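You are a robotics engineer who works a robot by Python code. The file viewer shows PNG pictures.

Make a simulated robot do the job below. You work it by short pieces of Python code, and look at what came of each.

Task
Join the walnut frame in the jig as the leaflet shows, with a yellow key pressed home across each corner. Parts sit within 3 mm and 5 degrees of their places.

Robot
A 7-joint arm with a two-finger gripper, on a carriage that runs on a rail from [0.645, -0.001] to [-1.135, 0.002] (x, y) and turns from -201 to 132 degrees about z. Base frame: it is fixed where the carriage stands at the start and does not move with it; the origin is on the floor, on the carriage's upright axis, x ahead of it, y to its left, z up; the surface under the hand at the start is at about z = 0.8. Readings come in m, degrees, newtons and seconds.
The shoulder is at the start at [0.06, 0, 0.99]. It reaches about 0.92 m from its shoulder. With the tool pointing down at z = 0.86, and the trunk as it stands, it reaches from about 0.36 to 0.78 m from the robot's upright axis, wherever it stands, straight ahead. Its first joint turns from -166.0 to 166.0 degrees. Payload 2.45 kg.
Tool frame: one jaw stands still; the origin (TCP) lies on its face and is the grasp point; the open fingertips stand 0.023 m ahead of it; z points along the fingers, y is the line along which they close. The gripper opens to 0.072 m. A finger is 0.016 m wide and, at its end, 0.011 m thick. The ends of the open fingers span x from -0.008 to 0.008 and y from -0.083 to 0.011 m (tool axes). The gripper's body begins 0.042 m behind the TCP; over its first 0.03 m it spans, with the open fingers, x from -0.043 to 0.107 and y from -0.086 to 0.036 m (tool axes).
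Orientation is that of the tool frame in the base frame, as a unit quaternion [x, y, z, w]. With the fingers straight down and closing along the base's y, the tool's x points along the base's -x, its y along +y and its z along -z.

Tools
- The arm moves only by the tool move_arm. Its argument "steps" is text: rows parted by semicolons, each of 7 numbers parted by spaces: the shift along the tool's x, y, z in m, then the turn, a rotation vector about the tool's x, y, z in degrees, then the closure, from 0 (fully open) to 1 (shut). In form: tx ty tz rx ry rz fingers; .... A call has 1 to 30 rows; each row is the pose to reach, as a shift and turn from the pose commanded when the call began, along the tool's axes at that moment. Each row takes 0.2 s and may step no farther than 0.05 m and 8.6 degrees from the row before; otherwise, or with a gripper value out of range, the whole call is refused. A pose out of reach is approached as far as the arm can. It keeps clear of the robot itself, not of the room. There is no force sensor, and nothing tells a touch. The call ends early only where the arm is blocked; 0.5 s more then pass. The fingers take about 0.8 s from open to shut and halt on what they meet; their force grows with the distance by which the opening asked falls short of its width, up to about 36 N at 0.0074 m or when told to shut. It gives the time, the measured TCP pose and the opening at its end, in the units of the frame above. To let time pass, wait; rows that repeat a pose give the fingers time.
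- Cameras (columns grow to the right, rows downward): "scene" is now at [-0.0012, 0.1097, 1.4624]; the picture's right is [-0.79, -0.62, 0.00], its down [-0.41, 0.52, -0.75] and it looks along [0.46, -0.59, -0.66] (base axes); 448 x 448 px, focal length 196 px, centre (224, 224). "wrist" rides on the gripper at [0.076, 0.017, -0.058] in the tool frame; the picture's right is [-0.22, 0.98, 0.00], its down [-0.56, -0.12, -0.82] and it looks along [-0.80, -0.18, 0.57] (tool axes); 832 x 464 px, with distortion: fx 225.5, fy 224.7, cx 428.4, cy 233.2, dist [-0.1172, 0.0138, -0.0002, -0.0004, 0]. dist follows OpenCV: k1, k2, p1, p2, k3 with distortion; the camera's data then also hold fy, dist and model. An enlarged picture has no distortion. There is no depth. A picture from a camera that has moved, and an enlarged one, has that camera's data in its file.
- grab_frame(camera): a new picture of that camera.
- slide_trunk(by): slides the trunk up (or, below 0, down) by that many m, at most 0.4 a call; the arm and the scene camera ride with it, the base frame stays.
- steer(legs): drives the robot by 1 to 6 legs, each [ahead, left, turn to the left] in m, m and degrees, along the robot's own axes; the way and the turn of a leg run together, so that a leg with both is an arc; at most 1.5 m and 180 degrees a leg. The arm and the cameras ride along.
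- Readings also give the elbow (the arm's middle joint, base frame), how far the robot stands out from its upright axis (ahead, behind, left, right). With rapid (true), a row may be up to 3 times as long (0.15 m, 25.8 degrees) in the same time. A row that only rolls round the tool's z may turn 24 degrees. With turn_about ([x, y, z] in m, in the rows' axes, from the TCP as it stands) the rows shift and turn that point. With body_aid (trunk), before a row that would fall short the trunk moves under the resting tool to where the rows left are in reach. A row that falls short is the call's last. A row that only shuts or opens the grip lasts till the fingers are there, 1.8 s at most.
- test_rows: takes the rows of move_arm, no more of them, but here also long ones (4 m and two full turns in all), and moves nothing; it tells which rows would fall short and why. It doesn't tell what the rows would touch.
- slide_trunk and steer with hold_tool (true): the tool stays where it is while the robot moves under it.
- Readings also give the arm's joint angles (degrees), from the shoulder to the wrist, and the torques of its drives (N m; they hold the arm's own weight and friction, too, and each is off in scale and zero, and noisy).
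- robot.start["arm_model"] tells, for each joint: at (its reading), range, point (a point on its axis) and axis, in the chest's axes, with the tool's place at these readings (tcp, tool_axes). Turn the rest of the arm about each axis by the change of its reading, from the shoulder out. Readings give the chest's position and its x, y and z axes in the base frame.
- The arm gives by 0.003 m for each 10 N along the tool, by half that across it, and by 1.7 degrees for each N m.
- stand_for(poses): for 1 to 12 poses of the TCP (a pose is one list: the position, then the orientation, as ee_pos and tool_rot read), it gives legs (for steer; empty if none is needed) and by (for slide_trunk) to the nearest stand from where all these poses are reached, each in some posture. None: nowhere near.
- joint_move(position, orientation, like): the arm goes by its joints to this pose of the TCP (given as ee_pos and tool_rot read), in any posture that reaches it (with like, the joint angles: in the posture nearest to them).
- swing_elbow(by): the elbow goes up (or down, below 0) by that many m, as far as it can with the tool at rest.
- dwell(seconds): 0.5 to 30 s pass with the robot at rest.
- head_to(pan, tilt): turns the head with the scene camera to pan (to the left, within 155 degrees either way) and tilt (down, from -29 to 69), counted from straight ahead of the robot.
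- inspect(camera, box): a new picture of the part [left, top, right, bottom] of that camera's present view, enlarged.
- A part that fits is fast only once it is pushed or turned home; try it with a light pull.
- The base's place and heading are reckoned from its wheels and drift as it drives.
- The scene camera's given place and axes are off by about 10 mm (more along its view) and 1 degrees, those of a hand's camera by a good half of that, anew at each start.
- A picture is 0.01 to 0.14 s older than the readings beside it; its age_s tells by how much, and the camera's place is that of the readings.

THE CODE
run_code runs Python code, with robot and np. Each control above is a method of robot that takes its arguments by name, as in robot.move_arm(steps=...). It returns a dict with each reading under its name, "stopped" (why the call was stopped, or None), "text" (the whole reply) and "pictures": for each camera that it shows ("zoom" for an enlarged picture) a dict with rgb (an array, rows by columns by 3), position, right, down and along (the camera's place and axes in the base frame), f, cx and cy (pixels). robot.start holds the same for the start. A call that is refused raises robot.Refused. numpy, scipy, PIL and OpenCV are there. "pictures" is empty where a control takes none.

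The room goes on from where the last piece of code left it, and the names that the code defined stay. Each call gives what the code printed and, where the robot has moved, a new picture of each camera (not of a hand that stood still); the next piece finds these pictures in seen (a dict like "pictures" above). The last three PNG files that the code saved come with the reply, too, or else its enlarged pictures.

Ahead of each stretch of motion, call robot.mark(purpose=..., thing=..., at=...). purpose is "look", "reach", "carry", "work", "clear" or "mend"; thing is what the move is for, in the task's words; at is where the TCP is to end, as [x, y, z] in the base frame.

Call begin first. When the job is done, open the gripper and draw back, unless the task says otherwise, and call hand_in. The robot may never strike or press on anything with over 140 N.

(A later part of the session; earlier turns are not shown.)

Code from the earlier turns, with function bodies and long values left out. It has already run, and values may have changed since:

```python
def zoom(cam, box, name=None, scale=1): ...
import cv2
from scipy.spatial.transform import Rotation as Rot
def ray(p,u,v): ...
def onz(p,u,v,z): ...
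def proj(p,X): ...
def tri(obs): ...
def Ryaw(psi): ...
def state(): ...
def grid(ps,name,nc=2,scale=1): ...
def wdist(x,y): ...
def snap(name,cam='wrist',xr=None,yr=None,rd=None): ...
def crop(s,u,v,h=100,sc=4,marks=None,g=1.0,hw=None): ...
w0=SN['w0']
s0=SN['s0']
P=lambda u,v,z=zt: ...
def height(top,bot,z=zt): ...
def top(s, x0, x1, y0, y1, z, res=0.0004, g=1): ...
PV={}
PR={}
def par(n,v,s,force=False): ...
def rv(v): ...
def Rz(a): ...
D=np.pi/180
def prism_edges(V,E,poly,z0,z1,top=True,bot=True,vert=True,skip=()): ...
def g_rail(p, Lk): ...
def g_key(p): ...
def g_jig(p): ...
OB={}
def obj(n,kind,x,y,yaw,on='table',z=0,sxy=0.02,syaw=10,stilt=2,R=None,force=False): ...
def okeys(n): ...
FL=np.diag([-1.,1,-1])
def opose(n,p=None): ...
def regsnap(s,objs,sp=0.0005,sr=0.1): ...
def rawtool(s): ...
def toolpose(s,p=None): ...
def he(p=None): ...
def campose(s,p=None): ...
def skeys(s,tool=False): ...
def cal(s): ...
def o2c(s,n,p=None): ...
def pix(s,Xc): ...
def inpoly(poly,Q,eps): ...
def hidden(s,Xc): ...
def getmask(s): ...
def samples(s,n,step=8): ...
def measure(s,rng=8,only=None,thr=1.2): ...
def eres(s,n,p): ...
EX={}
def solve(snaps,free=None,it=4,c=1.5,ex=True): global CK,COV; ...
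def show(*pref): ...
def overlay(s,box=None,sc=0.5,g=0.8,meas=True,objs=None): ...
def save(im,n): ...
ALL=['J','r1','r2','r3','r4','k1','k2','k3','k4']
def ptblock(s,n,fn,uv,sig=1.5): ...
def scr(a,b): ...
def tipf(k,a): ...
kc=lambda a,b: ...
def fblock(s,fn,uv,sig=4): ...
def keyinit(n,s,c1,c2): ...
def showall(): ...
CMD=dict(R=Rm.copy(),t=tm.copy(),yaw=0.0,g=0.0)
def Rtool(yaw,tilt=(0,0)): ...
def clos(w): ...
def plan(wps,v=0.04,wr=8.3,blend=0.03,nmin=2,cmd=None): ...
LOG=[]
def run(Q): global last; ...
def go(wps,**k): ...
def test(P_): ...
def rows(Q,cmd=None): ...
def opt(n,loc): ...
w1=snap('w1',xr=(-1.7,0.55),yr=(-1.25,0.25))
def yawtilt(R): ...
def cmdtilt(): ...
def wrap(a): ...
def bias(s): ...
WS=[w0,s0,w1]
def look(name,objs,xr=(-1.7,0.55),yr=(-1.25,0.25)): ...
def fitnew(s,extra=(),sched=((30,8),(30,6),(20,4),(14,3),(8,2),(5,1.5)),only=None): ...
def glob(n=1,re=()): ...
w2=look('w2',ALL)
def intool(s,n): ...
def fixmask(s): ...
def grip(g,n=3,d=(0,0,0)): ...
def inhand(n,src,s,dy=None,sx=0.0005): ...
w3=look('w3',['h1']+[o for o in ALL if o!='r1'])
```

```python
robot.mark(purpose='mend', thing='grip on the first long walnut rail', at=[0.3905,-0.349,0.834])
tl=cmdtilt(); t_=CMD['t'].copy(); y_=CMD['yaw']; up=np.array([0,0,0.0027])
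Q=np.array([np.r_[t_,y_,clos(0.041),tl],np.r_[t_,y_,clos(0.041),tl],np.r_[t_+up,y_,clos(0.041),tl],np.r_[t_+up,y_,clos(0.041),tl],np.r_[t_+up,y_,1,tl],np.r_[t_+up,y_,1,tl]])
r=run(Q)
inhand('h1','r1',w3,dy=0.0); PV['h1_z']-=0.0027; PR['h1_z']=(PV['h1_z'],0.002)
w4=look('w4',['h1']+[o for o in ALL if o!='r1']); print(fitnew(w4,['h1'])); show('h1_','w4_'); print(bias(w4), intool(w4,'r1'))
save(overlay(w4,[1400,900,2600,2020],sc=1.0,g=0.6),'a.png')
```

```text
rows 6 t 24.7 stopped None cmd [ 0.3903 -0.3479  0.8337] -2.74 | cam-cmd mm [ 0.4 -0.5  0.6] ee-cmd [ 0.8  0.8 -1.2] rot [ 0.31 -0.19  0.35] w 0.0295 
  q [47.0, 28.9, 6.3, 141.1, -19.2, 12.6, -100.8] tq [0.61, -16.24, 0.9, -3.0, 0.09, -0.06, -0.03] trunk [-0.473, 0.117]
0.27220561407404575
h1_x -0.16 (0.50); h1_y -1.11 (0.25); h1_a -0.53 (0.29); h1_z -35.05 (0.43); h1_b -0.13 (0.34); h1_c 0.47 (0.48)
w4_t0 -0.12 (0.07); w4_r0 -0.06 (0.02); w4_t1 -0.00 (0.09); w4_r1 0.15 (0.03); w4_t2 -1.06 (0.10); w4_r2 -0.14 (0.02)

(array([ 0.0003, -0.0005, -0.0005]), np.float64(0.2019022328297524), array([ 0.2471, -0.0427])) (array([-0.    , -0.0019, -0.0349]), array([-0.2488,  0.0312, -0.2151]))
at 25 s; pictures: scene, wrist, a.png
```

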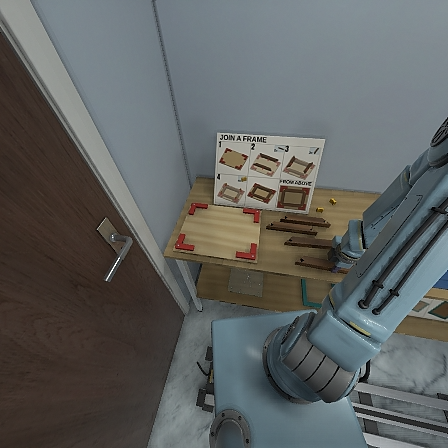

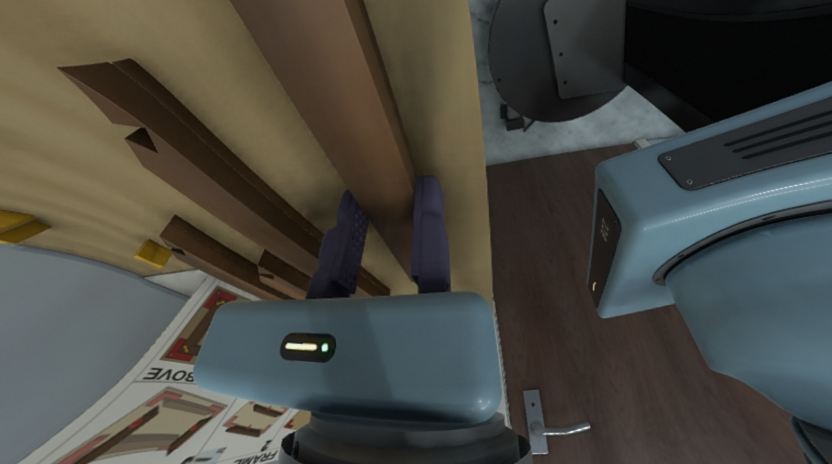

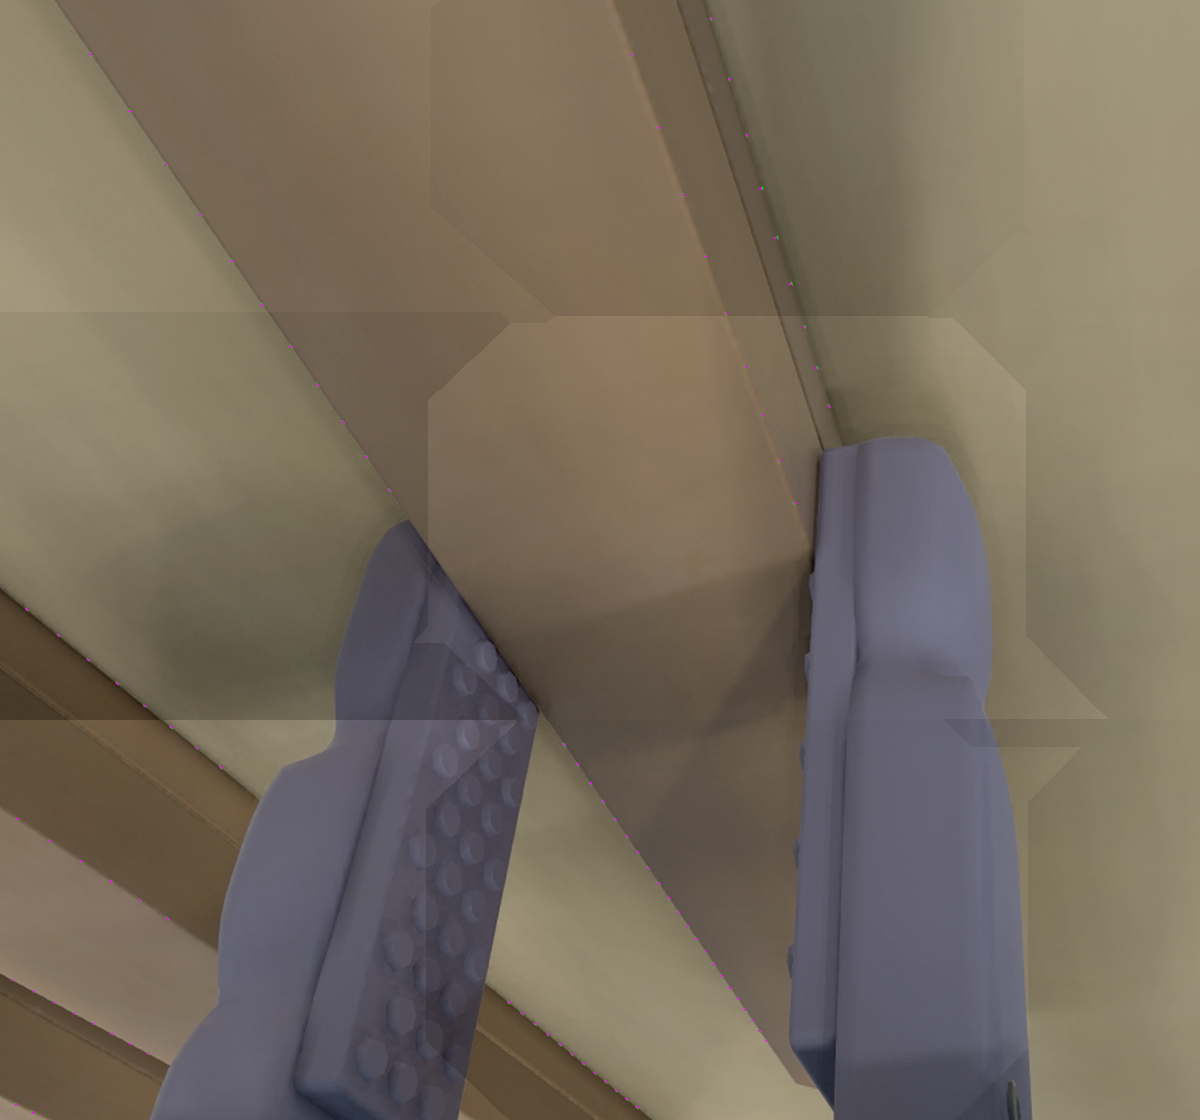

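```python
WS+= [w4]
def toolfor(h,Ro,to):
    # TCP pose that brings held thing h to the pose (Ro,to)
    Rh,th=opose(h); R=Ro@Rh.T; return R,to-R@th
def place_pose(side,out=0.0,up=0.0,along=0.0):
    Rj,tj=opose('J'); a={'near':0,'far':180,'px':-90,'mx':90}[side]; R=Rj@Rz(a*D)
    d=(PV['LS'] if side in('near','far') else PV['LL'])/2
    return R,tj+R@np.array([along,d+out,up])
R_,t_=toolfor('h1',*place_pose('near',0,0.018)); y_,tl_=yawtilt(R_); print(t_,y_,tl_)
robot.mark(purpose='carry', thing='first long walnut rail', at=[float(t_[0]),float(t_[1]),float(t_[2]-0.018)])
p0_=CMD['t'].copy(); y_=PV['J_a']/D
Q=plan([(p0_+[0,0,0.055],CMD['yaw'],1),((t_[0]-0.02,t_[1],t_[2]+0.03),y_,1),(t_,y_,1)],v=0.042,blend=0.03); print(Q[:,:4])
r=run(Q)
```

```text
[ 0.8103 -0.3622  0.8639] 0.45002576235341935 [ 0.1366 -0.465 ]
[[ 0.3904 -0.3479  0.8495 -2.7375]
 [ 0.397  -0.3482  0.8835 -2.693 ]
 [ 0.4355 -0.3495  0.8893 -2.4374]
 [ 0.4749 -0.3509  0.8898 -2.1746]
 [ 0.5144 -0.3524  0.8903 -1.9118]
 [ 0.5539 -0.3538  0.8908 -1.649 ]
 [ 0.5934 -0.3552  0.8913 -1.3863]
 [ 0.6328 -0.3566  0.8918 -1.1235]
 [ 0.6723 -0.358   0.8923 -0.8607]
 [ 0.7118 -0.3594  0.8929 -0.5979]
 [ 0.7513 -0.3608  0.8933 -0.3352]
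 [ 0.7898 -0.3621  0.8876 -0.1064]
 [ 0.8058 -0.3622  0.8704 -0.0762]
 [ 0.8103 -0.3622  0.8639 -0.0751]]
rows 14 t 28.0 stopped None cmd [ 0.8103 -0.3622  0.8639] -0.08 | cam-cmd mm [ 0.2 -1.4 -0.3] ee-cmd [-0.2 -0.5  0. ] rot [ 0.26 -0.11  0.06] w 0.0 
  q [-16.9, 30.7, 12.3, 124.1, -21.3, 30.6, -42.5] tq [0.53, -18.42, 1.05, -4.74, 0.03, -0.16, -0.08] trunk [-0.473, 0.117]
at 28 s; pictures: scene, wrist
```

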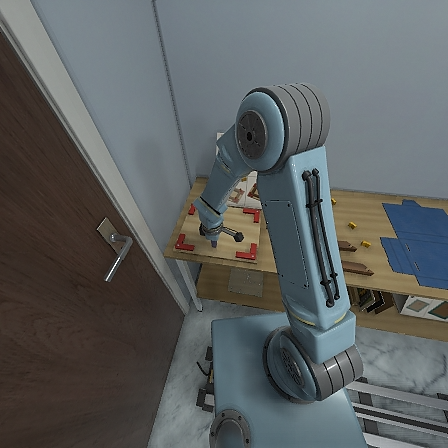

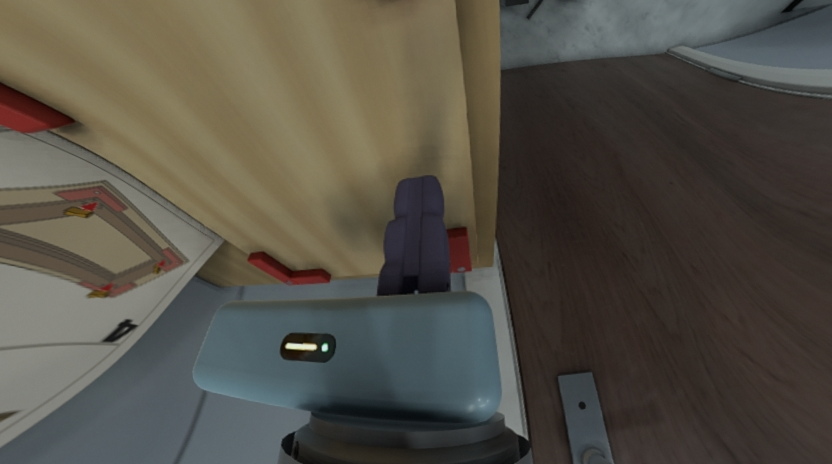

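```python
s2=snap('s2','scene'); regsnap(s2,ALL); s2['masks']=[]
save(overlay(s2,sc=1.2,meas=False),'a.png')
w5=look('w5',['J'],xr=(-2.2,0.55)); print(fitnew(w5)); print(bias(w5)); show('w5_')
save(overlay(w5,sc=0.45),'b.png')
```

```text
0.48036176366847877
(array([-0.0009, -0.001 ,  0.0005]), np.float64(0.053016831422581845), array([ 0.1246, -0.1093]))
w5_t0 -1.09 (0.27); w5_r0 -0.13 (0.06); w5_t1 0.44 (0.19); w5_r1 0.00 (0.06); w5_t2 0.80 (0.19); w5_r2 -0.01 (0.07)
at 28 s; pictures: a.png, b.png
```

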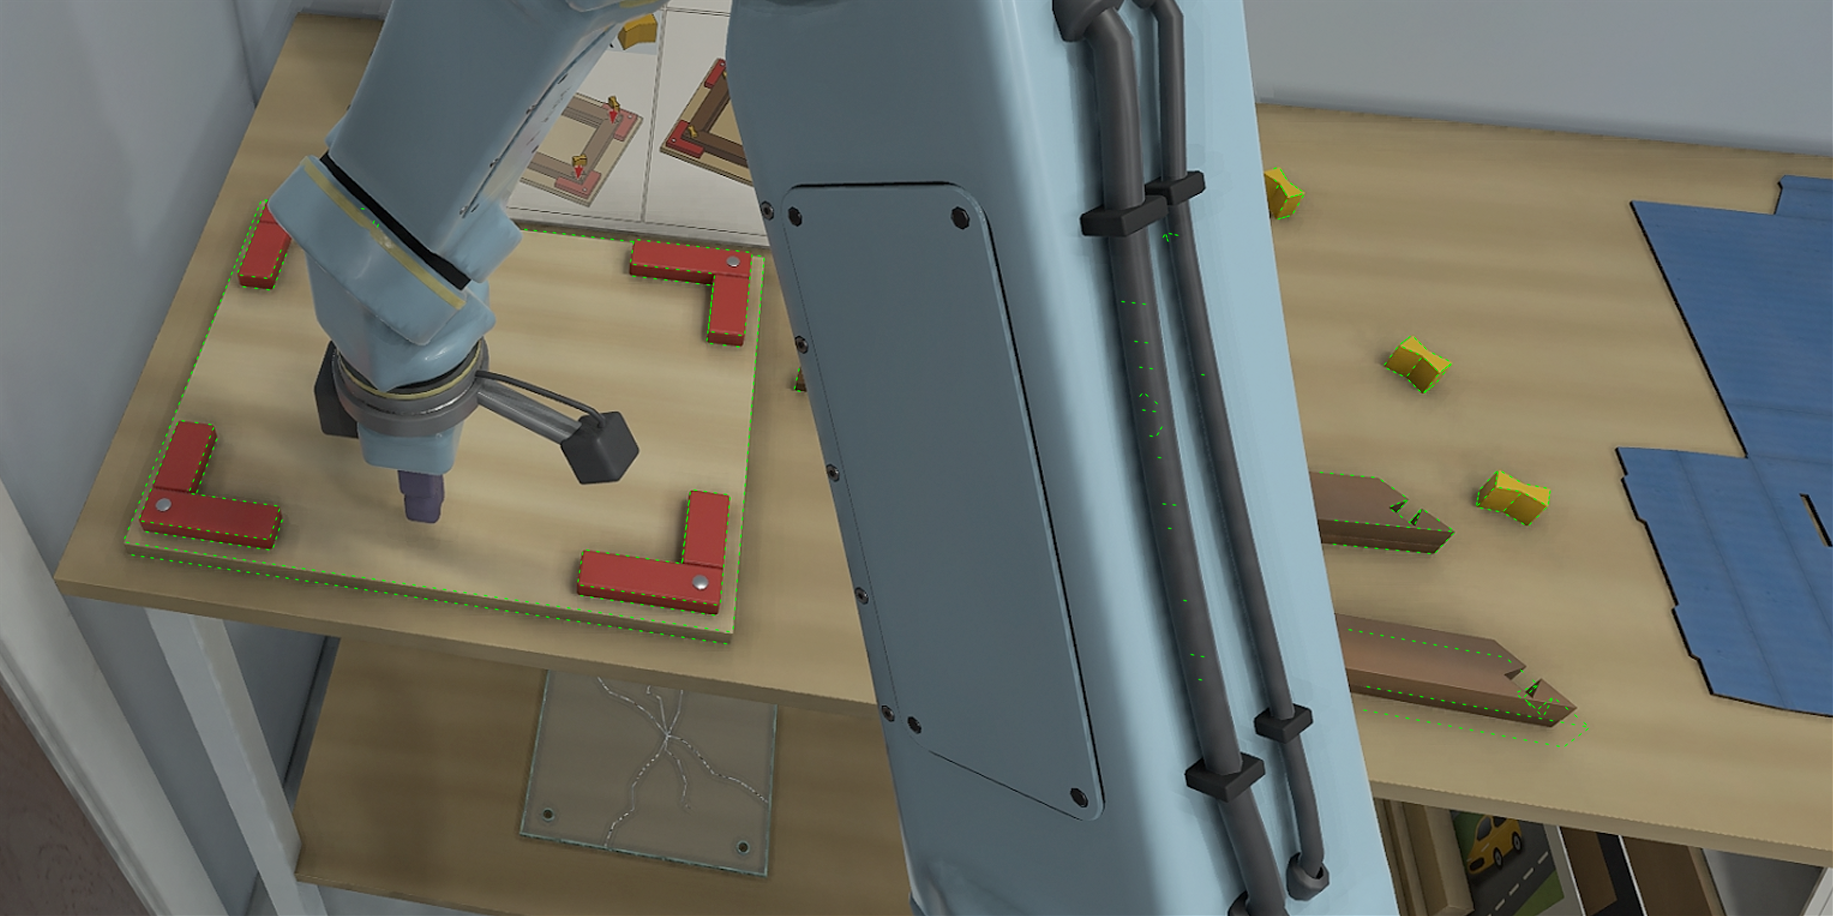

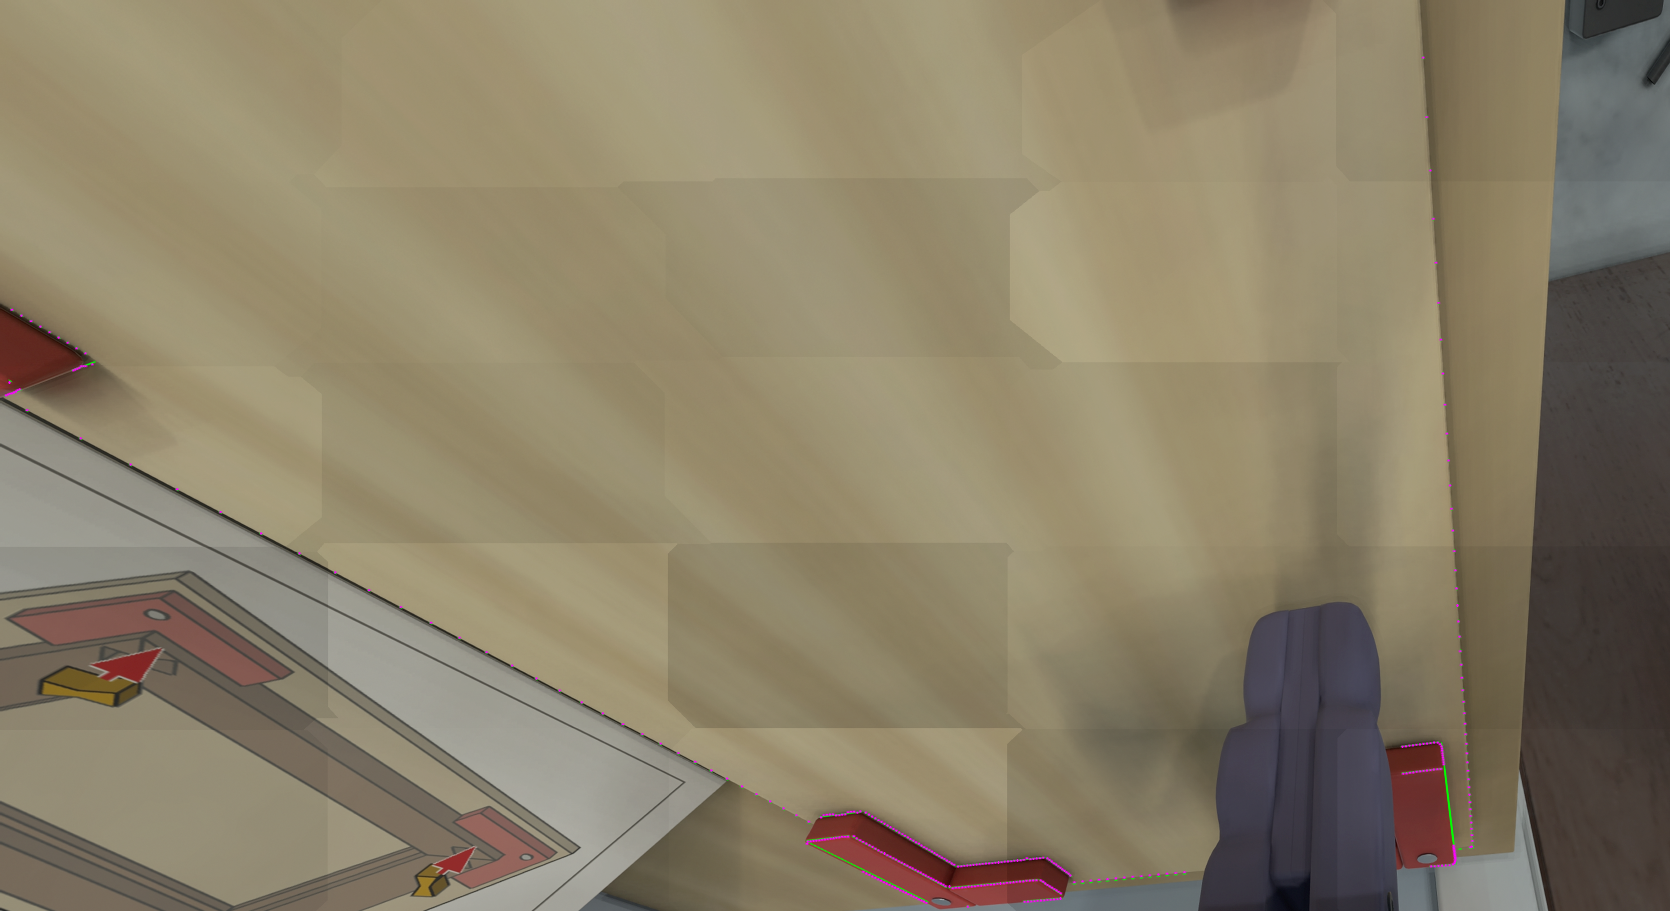

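```python
WS.append(w5); print(glob(2,[w5])); showall(); show('J_','w5_')
a=onz(cal(s2),1576/1.2,708/1.2,PV['zt']+PV['H']); b=onz(cal(s2),1366/1.2,673/1.2,PV['zt']+PV['H']); print(a,b)
ya=np.arctan2(*(b-a)[1::-1]); c=a+Rz(ya)@[PV['LL']/2,0,0]
obj('r1b','L',c[0],c[1],ya/D,force=True)
s2['objs']=['r1b']; s2['masks']=[[(600,0),(1050,0),(1165,764),(760,764)]]; s2.pop('mask',None)
for rng in (6,4,3): measure(s2,rng); solve([s2],free=lambda k:k.startswith('r1b_'),ex=False)
show('r1b_','r1_')
save(overlay(s2,[1100,480,1360,640],sc=5),'a.png')
```

```text
0.29915781970304517
he_r0 0.08 (0.06); he_t0 4.36 (0.52); he_r1 0.16 (0.10); he_t1 1.99 (0.45); he_r2 -0.55 (0.08); he_t2 -7.53 (1.30)
sc_r0 -0.65 (0.04); sc_t0 1.62 (1.21); sc_r1 -0.95 (0.07); sc_t1 0.98 (0.83); sc_r2 1.11 (0.08); sc_t2 6.16 (1.63)

zt 797.82 (1.05); LL 259.27 (0.41); LS 199.23 (0.32); Wt 29.84 (0.06); Wb 35.94 (0.14); H 21.63 (0.05); Hl 7.21 (0.25); sd 13.58 (0.10); s0 21.57 (0.05); sm 7.26 (0.06); sb 14.17 (0.09); sl 12.79 (0.03); 
kl 24.71 (0.05); kw 12.32 (0.06); km 6.07 (0.08); kh 19.31 (0.05); 
JX 262.14 (0.48); JY 201.73 (0.37); jb 12.50 (0.19); jh 10.59 (0.11); jw 20.73 (0.12); jl 50.53 (0.16); jl2 45.60 (0.15); jm 28.67 (0.14); 
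fw 7.55 (0.26); fd 0.00 (0.35); fz 23.03 (0.39); 
J_x 811.37 (1.11); J_y -462.96 (0.95); J_a -0.10 (0.10)
w5_t0 -0.41 (0.58); w5_r0 -0.07 (0.07); w5_t1 0.36 (0.63); w5_r1 -0.04 (0.07); w5_t2 0.75 (0.38); w5_r2 0.02 (0.08)

[ 0.2645 -0.3528  0.8194] [ 0.3556 -0.3555  0.8194]
r1b_x 393.28 (0.15); r1b_y -357.81 (0.34); r1b_a -2.01 (0.21)
r1_x 390.81; r1_y -350.09; r1_a -2.77
at 28 s; pictures: a.png
```

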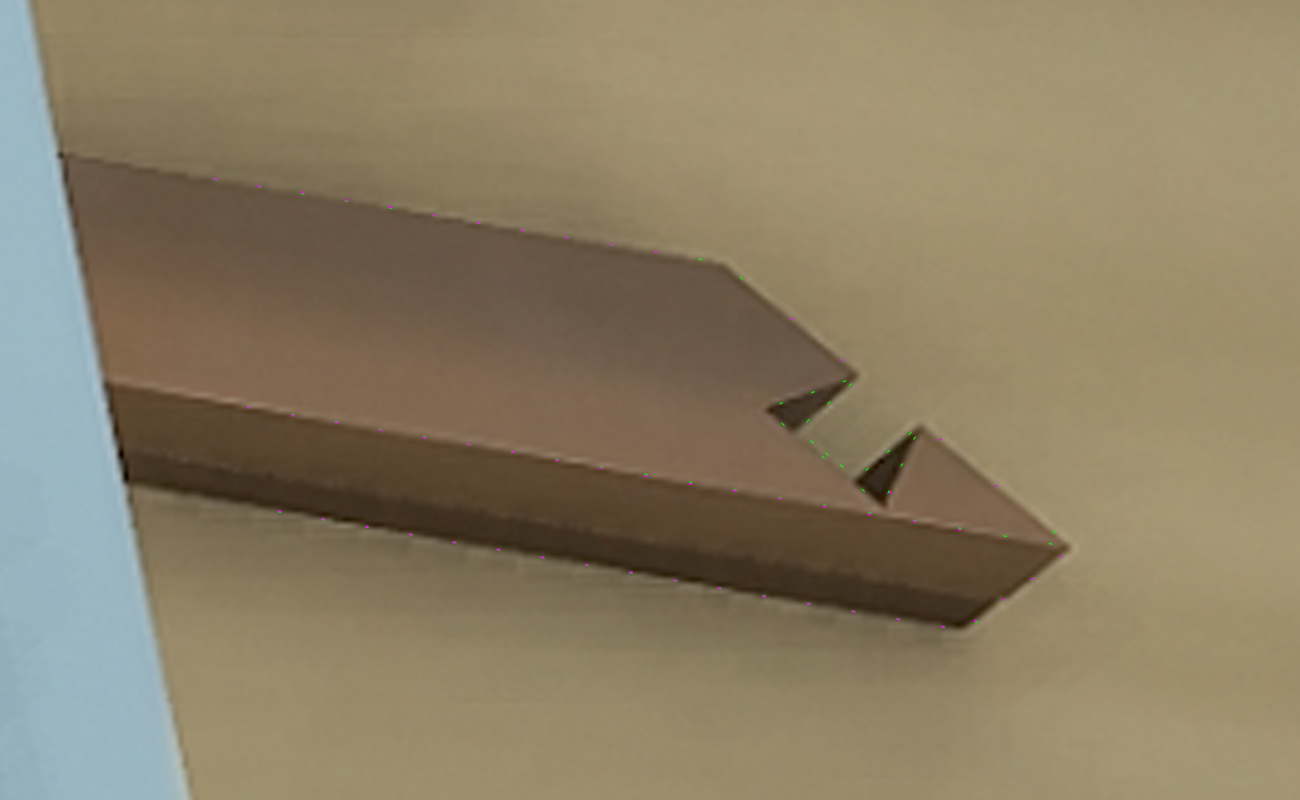

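```python
print(Q[:,4:]); print(rows(Q,LOG[-2]['cmd'])); print(LOG[-1]['rd']['text'])
def fcrop(s,g=0.55): return crop(s,s['cx']-180,s['cy']-80,390,0.9,g=g,hw=400)
grid([fcrop(w2),fcrop(w3),fcrop(w4),fcrop(w5)],'a.png',2)
```

```text
[[1. 0. 0.]
 [1. 0. 0.]
 [1. 0. 0.]
 [1. 0. 0.]
 [1. 0. 0.]
 [1. 0. 0.]
 [1. 0. 0.]
 [1. 0. 0.]
 [1. 0. 0.]
 [1. 0. 0.]
 [1. 0. 0.]
 [1. 0. 0.]
 [1. 0. 0.]
 [1. 0. 0.]]
-0.00002 0.00000 -0.01580 0.000 0.000 -0.000 1.0000; -0.00671 0.00008 -0.04978 0.000 0.000 -0.045 1.0000; -0.04514 0.00054 -0.05558 0.000 0.000 -0.300 1.0000; -0.08464 0.00102 -0.05610 0.000 0.000 -0.563 1.0000; -0.12414 0.00149 -0.05661 0.000 0.000 -0.826 1.0000; -0.16364 0.00197 -0.05712 0.000 0.000 -1.089 1.0000; -0.20314 0.00244 -0.05764 0.000 0.000 -1.351 1.0000; -0.24264 0.00291 -0.05815 0.000 0.000 -1.614 1.0000; -0.28214 0.00339 -0.05866 0.000 0.000 -1.877 1.0000; -0.32164 0.00386 -0.05918 0.000 0.000 -2.140 1.0000; -0.36114 0.00434 -0.05967 0.000 0.000 -2.402 1.0000; -0.39966 0.00495 -0.05392 0.000 0.000 -2.631 1.0000; -0.41571 0.00555 -0.03669 0.000 0.000 -2.661 1.0000; -0.42020 0.00576 -0.03020 0.000 0.000 -2.663 1.0000
t: 28.0
ee_pos: [0.8101, -0.3627, 0.8639]
tool_rot: [-0.001, 1.0, 0.001, 0.002]
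grip_width: 0.0
joint angles: [-16.9, 30.7, 12.3, 124.1, -21.3, 30.6, -42.5]
joint torques: [0.53, -18.42, 1.05, -4.74, 0.03, -0.16, -0.08]
elbow: [0.6687, -0.2559, 1.3176]
joints allow a turn about the tool's z of: [360.0, -160.0]
trunk travel left (down, up): [-0.473, 0.117]
robot x, y, heading: [0.5173, -0.0002, -74.3]
stands out: [0.509, 0.62, 0.359, 1.825]
chest position: [0.5174, -0.0019, 0.9886]
chest axes: [[0.2682, -0.9634, 0.0001], [0.9634, 0.2682, 0.0001], [-0.0001, 0.0001, 1.0]]
head pan, tilt: [-5.1, 50.0]
at 28 s; pictures: a.png
```

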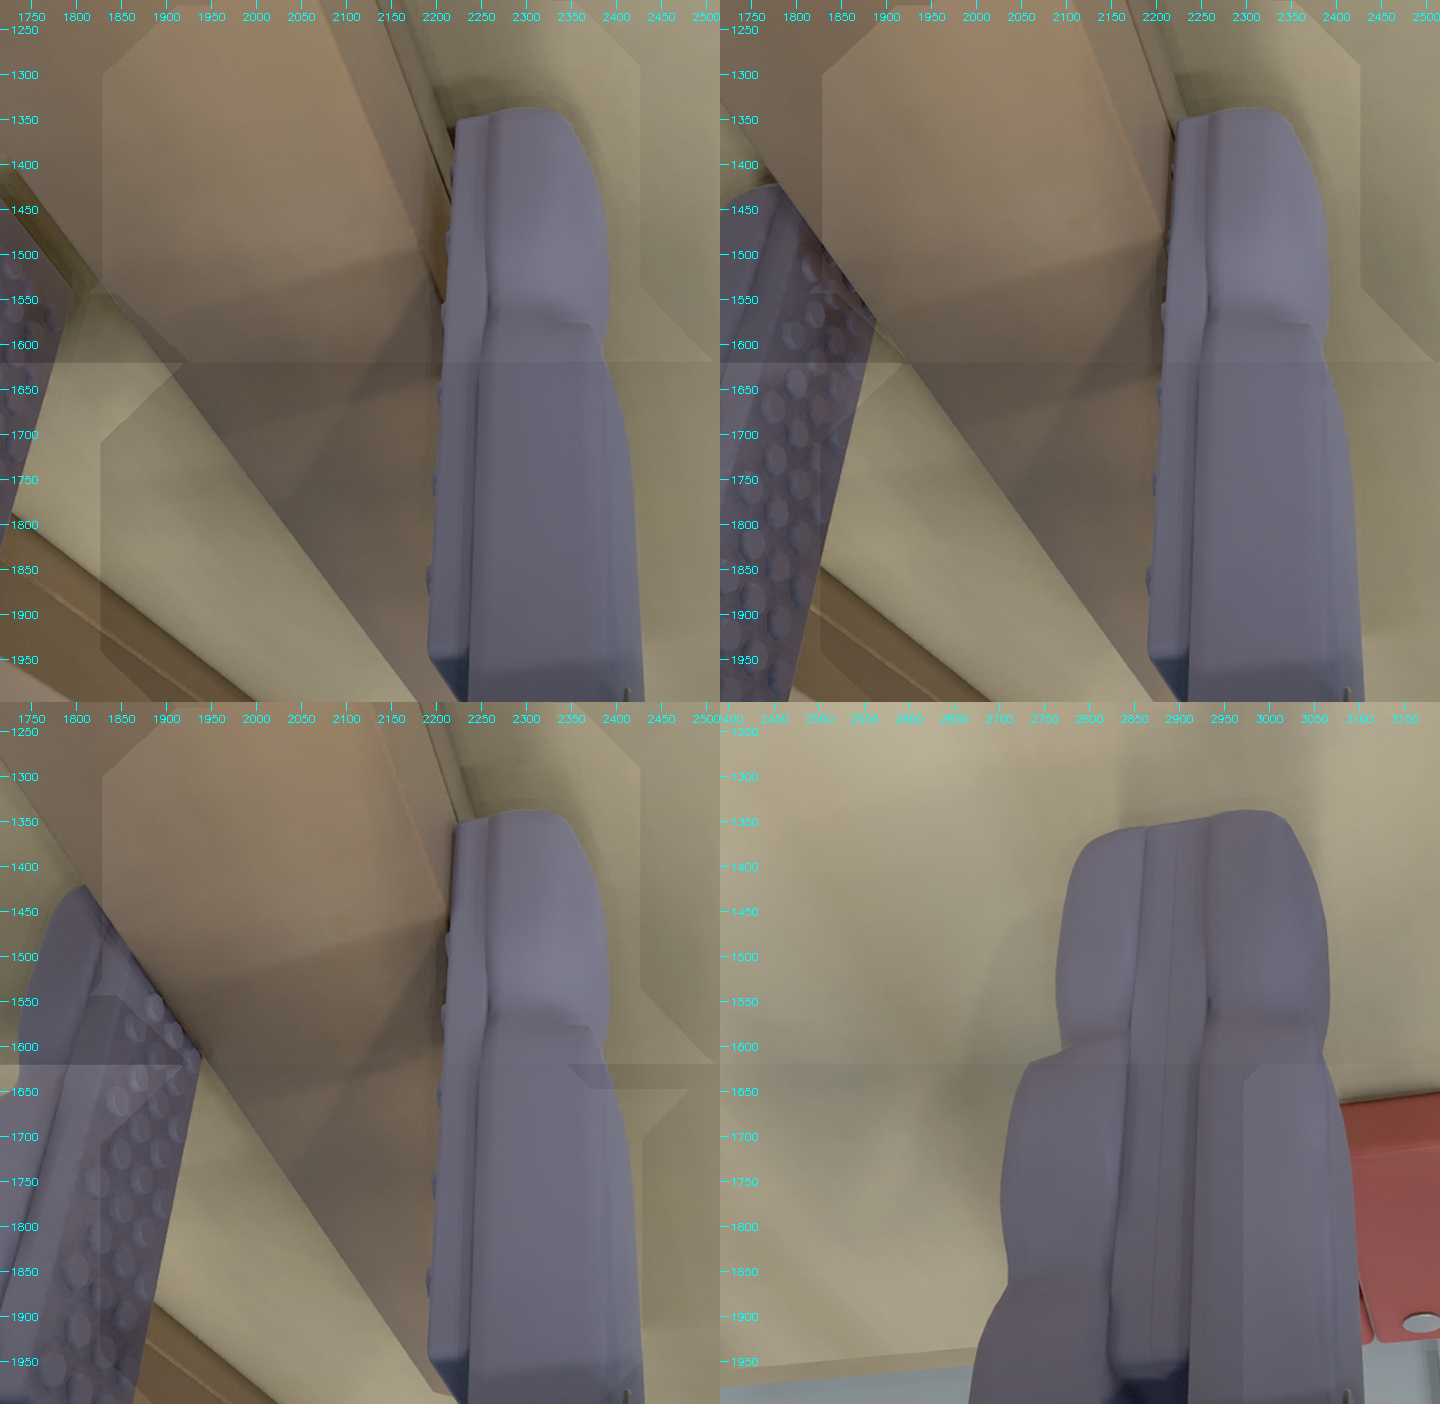

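```python
g=opt('r1b',(0,0.003,0.003+0.023)); ya=PV['r1b_a']/D
robot.mark(purpose='mend', thing='first long walnut rail, which slipped out', at=[float(x) for x in g])
bb=np.array([0.0005,-0.001,0])
r=go([(CMD['t']+[-0.04,0,0.012],0,clos(0.02)),(g-bb+[0.0,0,0.05],ya,clos(0.05)),(g-bb,ya,clos(0.05))],v=0.042,blend=0.02)
ON=['r1b']+[o for o in ALL if o!='r1']
w6=look('w6',ON); print(fitnew(w6,['r1b'])); PR['r1b_x']=(PV['r1b_x'],0.0005); print(bias(w6),intool(w6,'r1b')); show('r1b_')
save(overlay(w6,sc=0.4),'a.png')
```

```text
rows 13 t 30.9 stopped None cmd [ 0.3929 -0.3538  0.8238] -2.01 | cam-cmd mm [-0.4 -1.1 -0.3] ee-cmd [ 0.6 -0.5 -0.7] rot [0.22 0.09 0.12] w 0.0499 
  q [47.6, 30.8, 8.3, 140.5, -28.3, 11.7, -90.8] tq [-0.01, -17.2, 0.63, -2.34, -0.05, -0.21, -0.01] trunk [-0.473, 0.117]
0.2761590032024968
(array([ 0.0012, -0.0014,  0.0001]), np.float64(0.07128767784618617), array([0.2168, 0.0887])) (array([-0.0002, -0.0028, -0.0261]), array([-0.2135, -0.0963, -0.1699]))
r1b_x 393.77 (19.98); r1b_y -357.88 (0.75); r1b_a -2.11 (0.10)
at 31 s; pictures: scene, wrist, a.png
```

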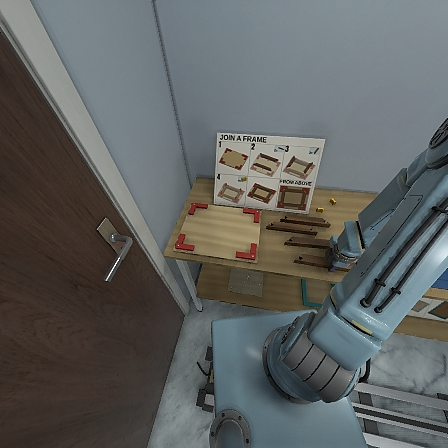

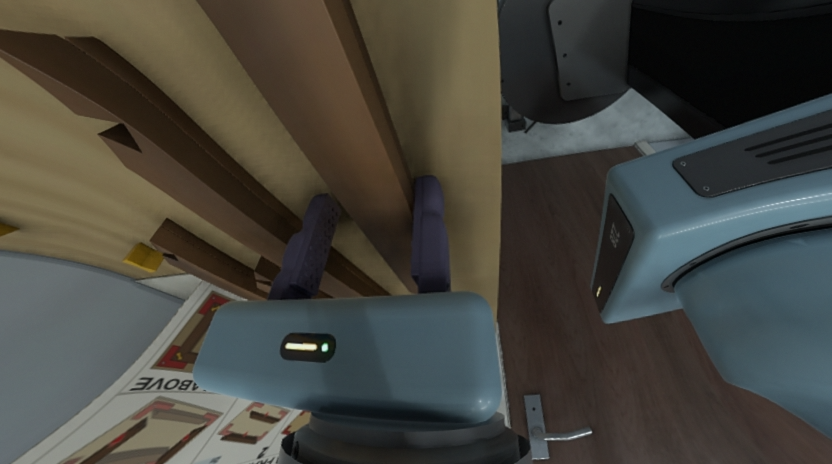

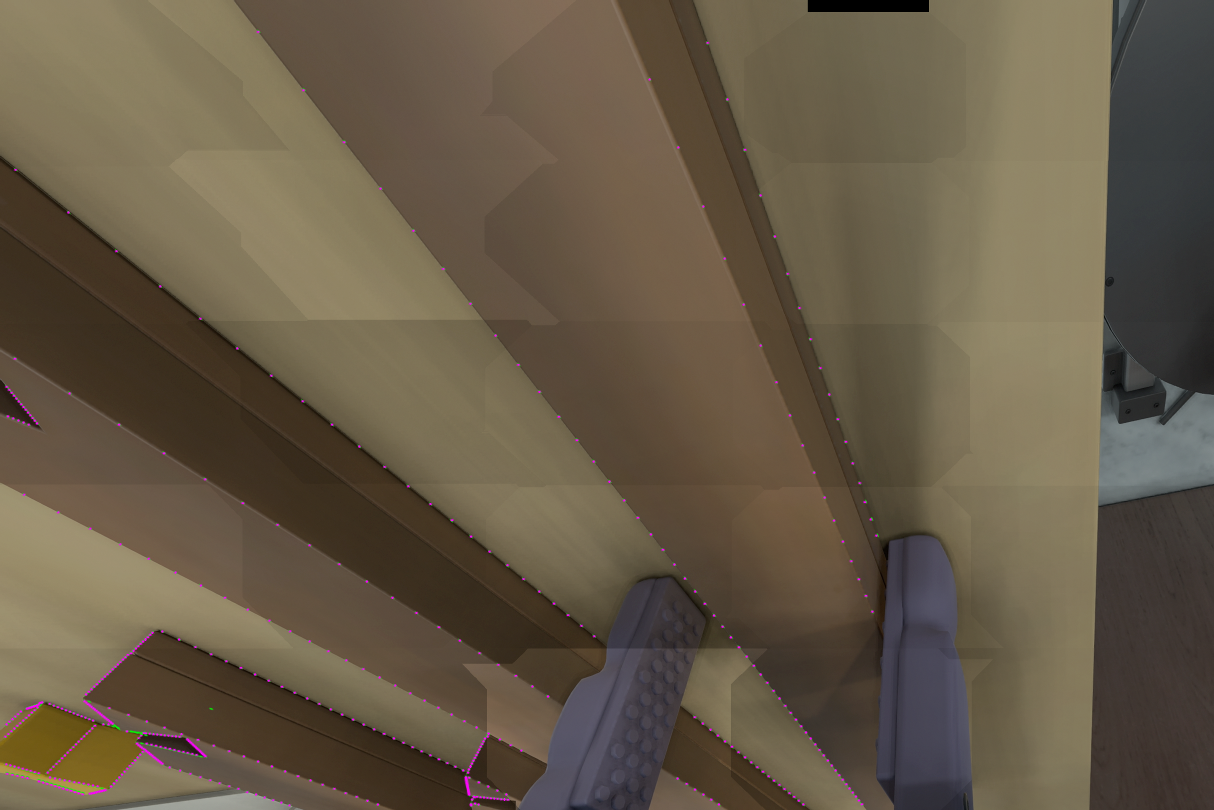

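```python
PR['r1b_x']=(0.3933,0.02); WS+=[s2,w6]
r=grip(1.0,3,(0,-0.0015,0))
print(glob(1)); show('r1b_')
inhand('h1b','r1b',w6,dy=0.0)
robot.mark(purpose='carry', thing='first long walnut rail', at=[0.811,-0.363,0.837])
r=go([(CMD['t']+[0,0,0.02],CMD['yaw'],1)],v=0.012)
w7=look('w7',['h1b']+[o for o in ALL if o!='r1']); print(fitnew(w7,['h1b'])); show('h1b_'); print(bias(w7))
save(overlay(w7,sc=0.4),'a.png')
print(robot.grab_frame(camera='wrist').keys())
```

```text
rows 3 t 32.0 stopped None cmd [ 0.3929 -0.3553  0.8238] -2.01 | cam-cmd mm [ 1.3 -0.3  0.7] ee-cmd [ 0.8 -0.7  0.1] rot [0.16 0.11 0.15] w 0.0351 
  q [47.5, 30.8, 8.4, 140.4, -28.3, 11.8, -90.8] tq [-0.25, -16.78, 0.63, -2.77, 0.03, -0.22, 0.02] trunk [-0.473, 0.117]
0.289865572571068
r1b_x 393.09 (0.91); r1b_y -357.77 (0.75); r1b_a -2.08 (0.12)

rows 4 t 33.3 stopped None cmd [ 0.3929 -0.3553  0.8438] -2.01 | cam-cmd mm [-0.4  0.1 -0.9] ee-cmd [ 0.2  0.  -0.8] rot [0.2  0.13 0.09] w 0.0351 
  q [50.6, 27.7, 11.9, 140.1, -27.9, 16.2, -93.4] tq [0.74, -17.3, 1.42, -3.48, 0.08, -0.1, -0.05] trunk [-0.473, 0.117]
0.2684202598985117
h1b_x -0.65 (0.50); h1b_y -1.04 (0.26); h1b_a -0.09 (0.30); h1b_z -25.97 (0.39); h1b_b -0.01 (0.33); h1b_c -0.14 (0.44)

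(array([ 0.0002,  0.0001, -0.0008]), np.float64(0.08094390679133312), array([0.2039, 0.094 ]))
dict_keys(['stopped', 'text', 'taken', 'pictures'])
at 33 s; pictures: scene, wrist, a.png
```

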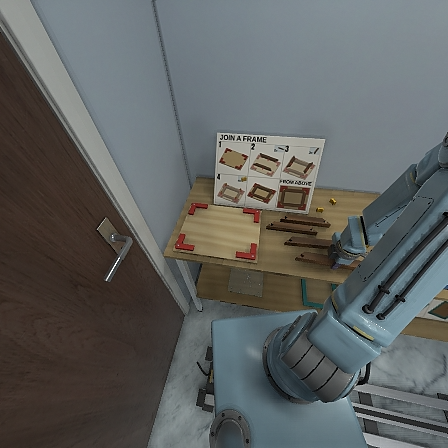

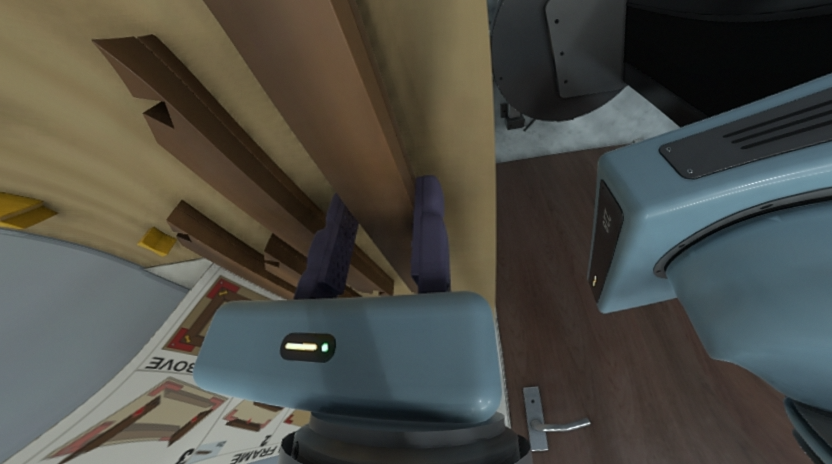

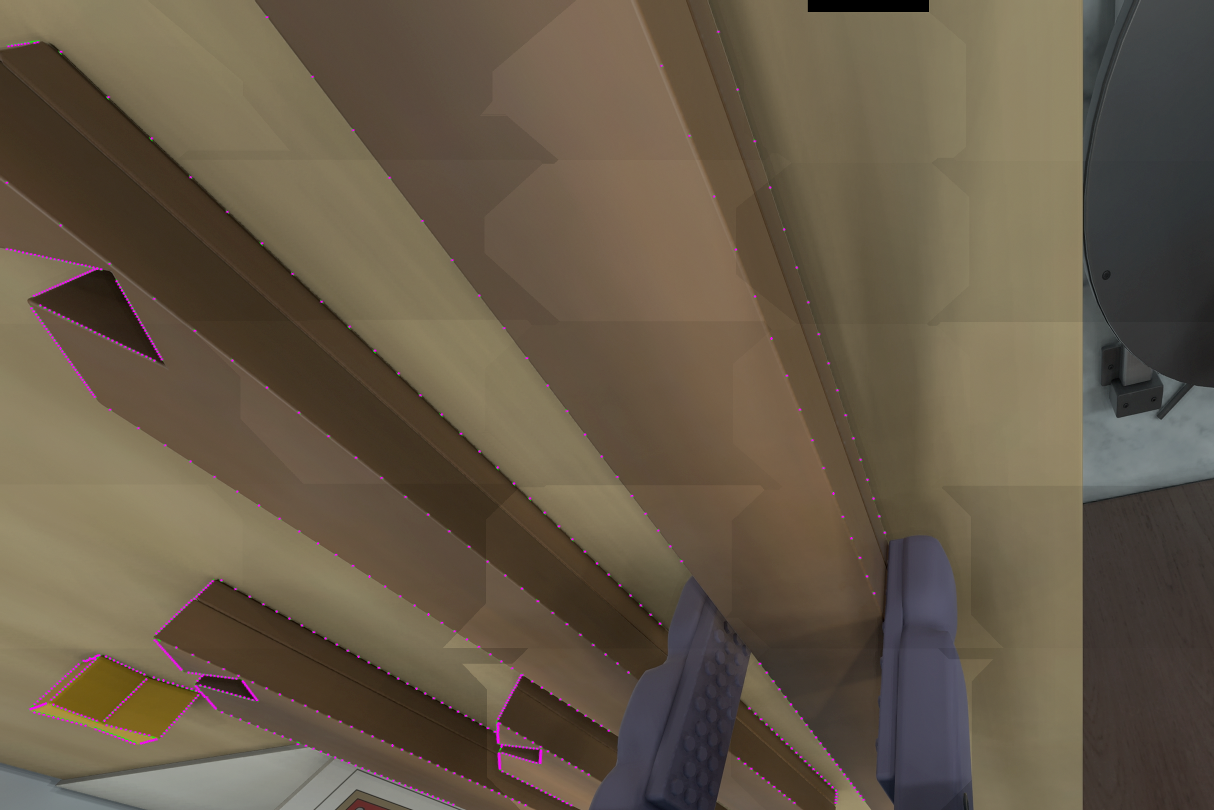

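```python
WS.append(w7)
R_,t_=toolfor('h1b',*place_pose('near',0,0.016)); y_,tl_=yawtilt(R_); print(t_,y_,tl_)
bb=np.array([-0.0003,-0.0008,0.0003]); t_=t_-bb
Q=plan([(CMD['t']+[0.01,0,0.025],CMD['yaw'],1),((t_[0]-0.03,t_[1],t_[2]+0.018),y_,1),(t_,y_,1)],v=0.036,blend=0.03)
r=run(Q)
w8=look('w8',['h1b','J'],xr=(-2.2,0.55)); print(fitnew(w8,['h1b'])); print(bias(w8)); show('h1b_','w8_')
s3=snap('s3','scene',xr=(-0.35,0.35))
save(overlay(w8,sc=0.4),'a.png'); save(s3['rgb'],'b.png')
```

```text
[ 0.8123 -0.3623  0.8522] -0.016610310314261786 [0.0067 0.14  ]
rows 14 t 36.6 stopped None cmd [ 0.8126 -0.3615  0.8519] -0.02 | cam-cmd mm [-1.3  0.4  0.1] ee-cmd [-0.9  0.1 -1.8] rot [-0.01  0.05  0.05] w 0.0351 
  q [-19.1, 32.2, 10.3, 124.5, -20.7, 28.1, -41.4] tq [-0.09, -19.56, 1.03, -4.65, -0.01, -0.14, 0.0] trunk [-0.473, 0.117]
0.2274407606296564
(array([-0.0011, -0.0002, -0.0004]), np.float64(0.10028343007576268), array([-0.1255,  0.0401]))
h1b_x -0.65 (0.50); h1b_y -1.04 (0.25); h1b_a -0.11 (0.29); h1b_z -25.97 (0.38); h1b_b 0.12 (0.32); h1b_c -0.12 (0.43)
w8_t0 0.18 (0.36); w8_r0 -0.11 (0.06); w8_t1 -0.66 (0.20); w8_r1 -0.01 (0.08); w8_t2 -0.48 (0.25); w8_r2 0.05 (0.08)
at 37 s; pictures: scene, wrist, a.png, b.png
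```

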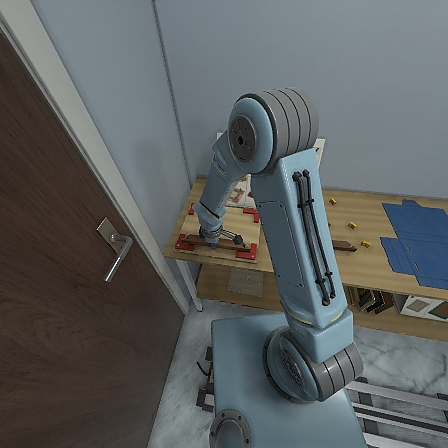

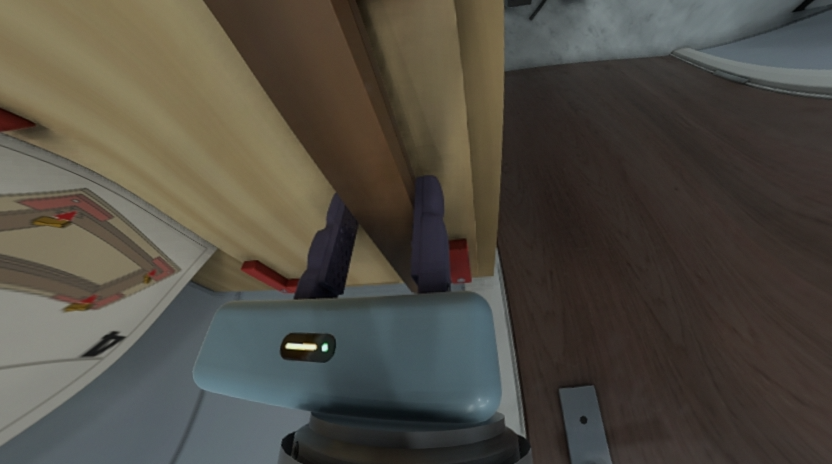

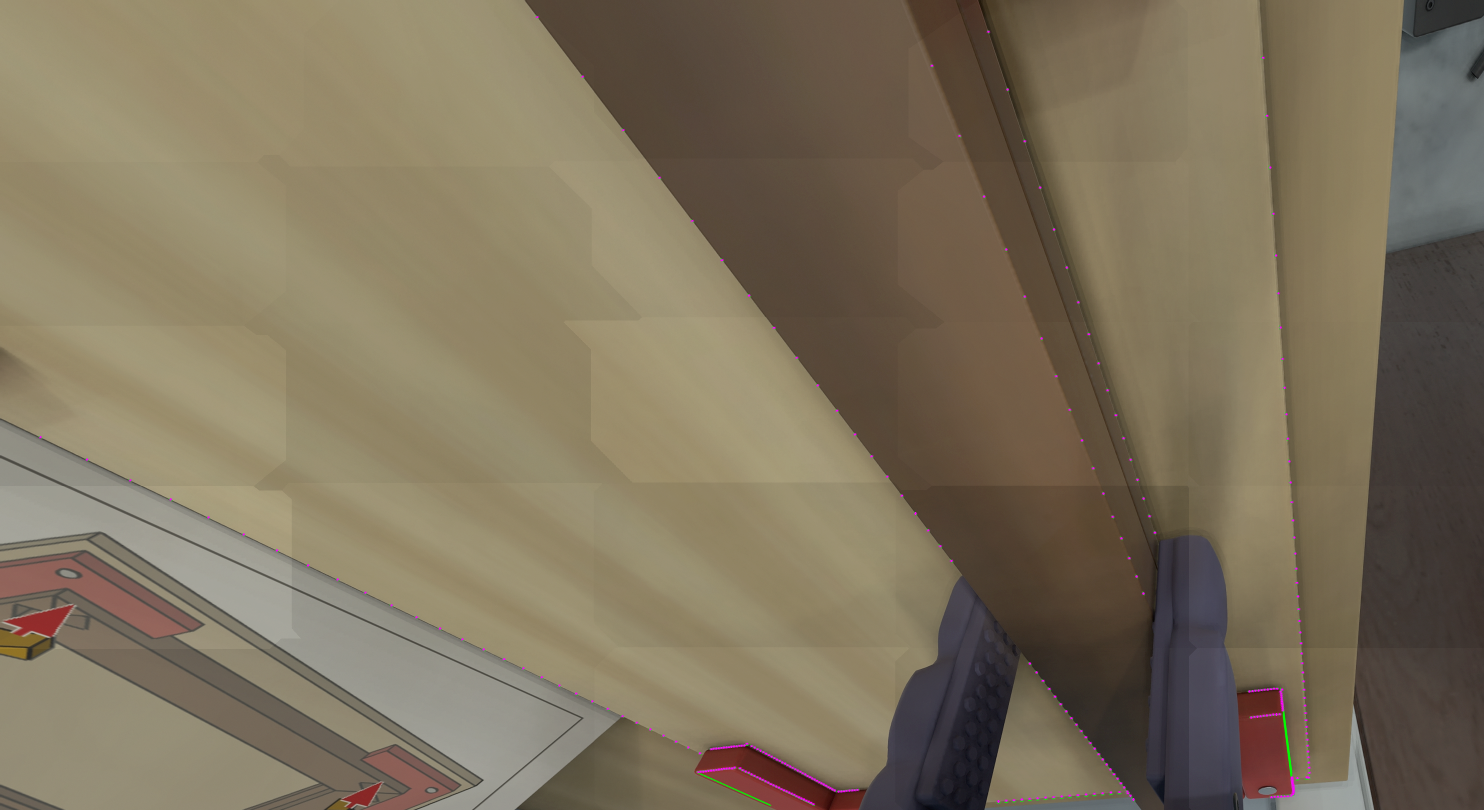

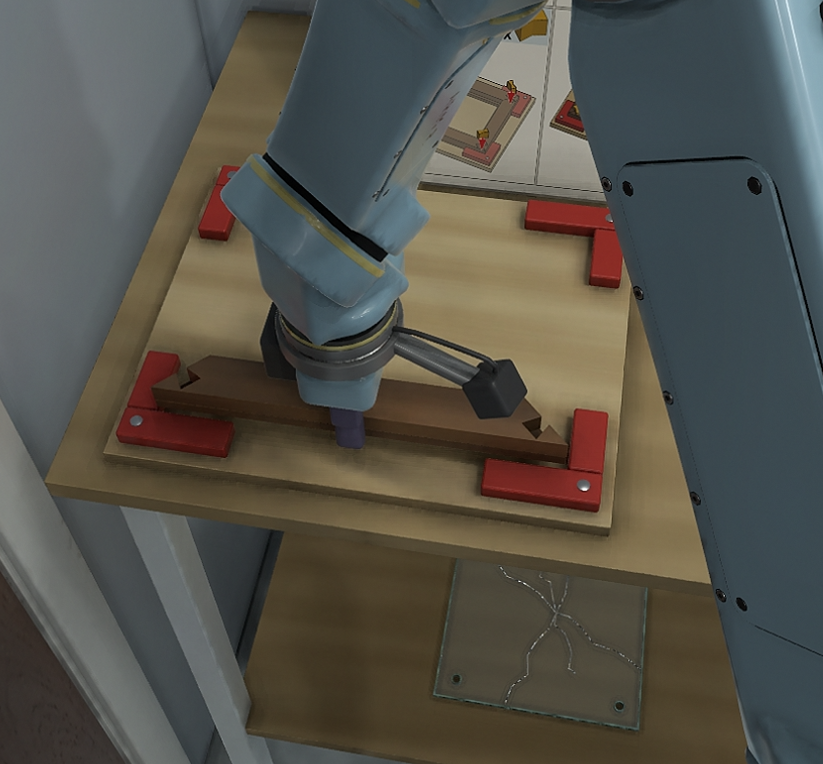

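```python
def o2c(s,n,p=None):
    R,t=opose(n,p)
    if OB[n]['on']=='tool':
        if s['cam']=='wrist': Rc,tc=he(p); return Rc.T@R,Rc.T@(t-tc)
        Rt,tt=toolpose(s['link'],p); R,t=Rt@R,Rt@t+tt
    Rc,tc=campose(s,p)
    return Rc.T@R,Rc.T@(t-tc)
def skeys(s,tool=False):
    sk=lambda s:['%s_%s%d'%(s['name'],a,i) for a in 'rt' for i in range(3)]
    if s['cam']=='wrist': return ['he_%s%d'%(a,i) for a in 'rt' for i in range(3)]+([] if tool else sk(s))
    return [s.get('cal','sc')+'_%s%d'%(a,i) for a in 'rt' for i in range(3)]+(sk(s['link']) if tool else [])
def heldworld(s,h):
    Rt,tt=toolpose(s); R,t=opose(h); return Rt@R,Rt@t+tt
def relto(pose,ref):
    return np.round(ref[0].T@(pose[1]-ref[1])*1e3,2),np.round(Rot.from_matrix(ref[0].T@pose[0]).as_rotvec(degrees=True),2)
print(relto(heldworld(w8,'h1b'),place_pose('near')))
regsnap(s3,['h1b','J']); s3['link']=w8
s3['masks']=[[(215,170),(320,0),(560,0),(420,200),(400,320),(530,355),(530,425),(370,420),(368,450),(330,450),(255,380)],[(560,0),(823,0),(823,764),(740,764)]]
PR['h1b_x']=(PR['h1b_x'][0],0.0006)
measure(s3,4); WS+=[w8,s3]; print(glob(2,[s3,w8])); showall(); show('h1b_','J_')
print(relto(heldworld(w8,'h1b'),place_pose('near')),bias(w8))
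grid([overlay(s3,[100,330,260,470],sc=5),overlay(s3,[470,380,630,520],sc=5)],'a.png')
```

```text
(array([-0.79,  0.5 , 15.3 ]), array([-0.01, -0.08,  0.08]))
0.28915787553082767
he_r0 0.07 (0.05); he_t0 4.82 (0.39); he_r1 0.16 (0.08); he_t1 2.09 (0.42); he_r2 -0.57 (0.06); he_t2 -8.97 (0.85)
sc_r0 -0.66 (0.04); sc_t0 2.62 (0.82); sc_r1 -0.96 (0.05); sc_t1 1.11 (0.71); sc_r2 1.10 (0.06); sc_t2 4.55 (1.25)

zt 798.55 (0.75); LL 259.36 (0.32); LS 199.30 (0.25); Wt 29.87 (0.05); Wb 35.95 (0.13); H 21.65 (0.04); Hl 7.21 (0.25); sd 13.63 (0.10); s0 21.56 (0.04); sm 7.26 (0.06); sb 14.16 (0.08); sl 12.79 (0.03); 
kl 24.75 (0.04); kw 12.34 (0.06); km 6.15 (0.08); kh 19.33 (0.04); 
JX 262.31 (0.38); JY 201.87 (0.30); jb 12.54 (0.17); jh 10.60 (0.09); jw 20.70 (0.10); jl 50.54 (0.14); jl2 45.59 (0.13); jm 28.64 (0.11); 
fw 7.66 (0.25); fd 0.32 (0.27); fz 23.08 (0.39); 
h1b_x -0.16 (0.50); h1b_y -0.42 (0.46); h1b_a -0.15 (0.14); h1b_z -25.16 (0.72); h1b_b 0.06 (0.22); h1b_c -0.01 (0.19)
J_x 810.33 (0.69); J_y -462.09 (0.64); J_a -0.08 (0.07)

(array([ 0.83,  0.5 , 15.13]), array([-0.08,  0.03, -0.04])) (array([-0.0011,  0.    , -0.0005]), np.float64(0.055565630553473966), array([-0.1455,  0.0401]))
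at 37 s; pictures: a.png
```

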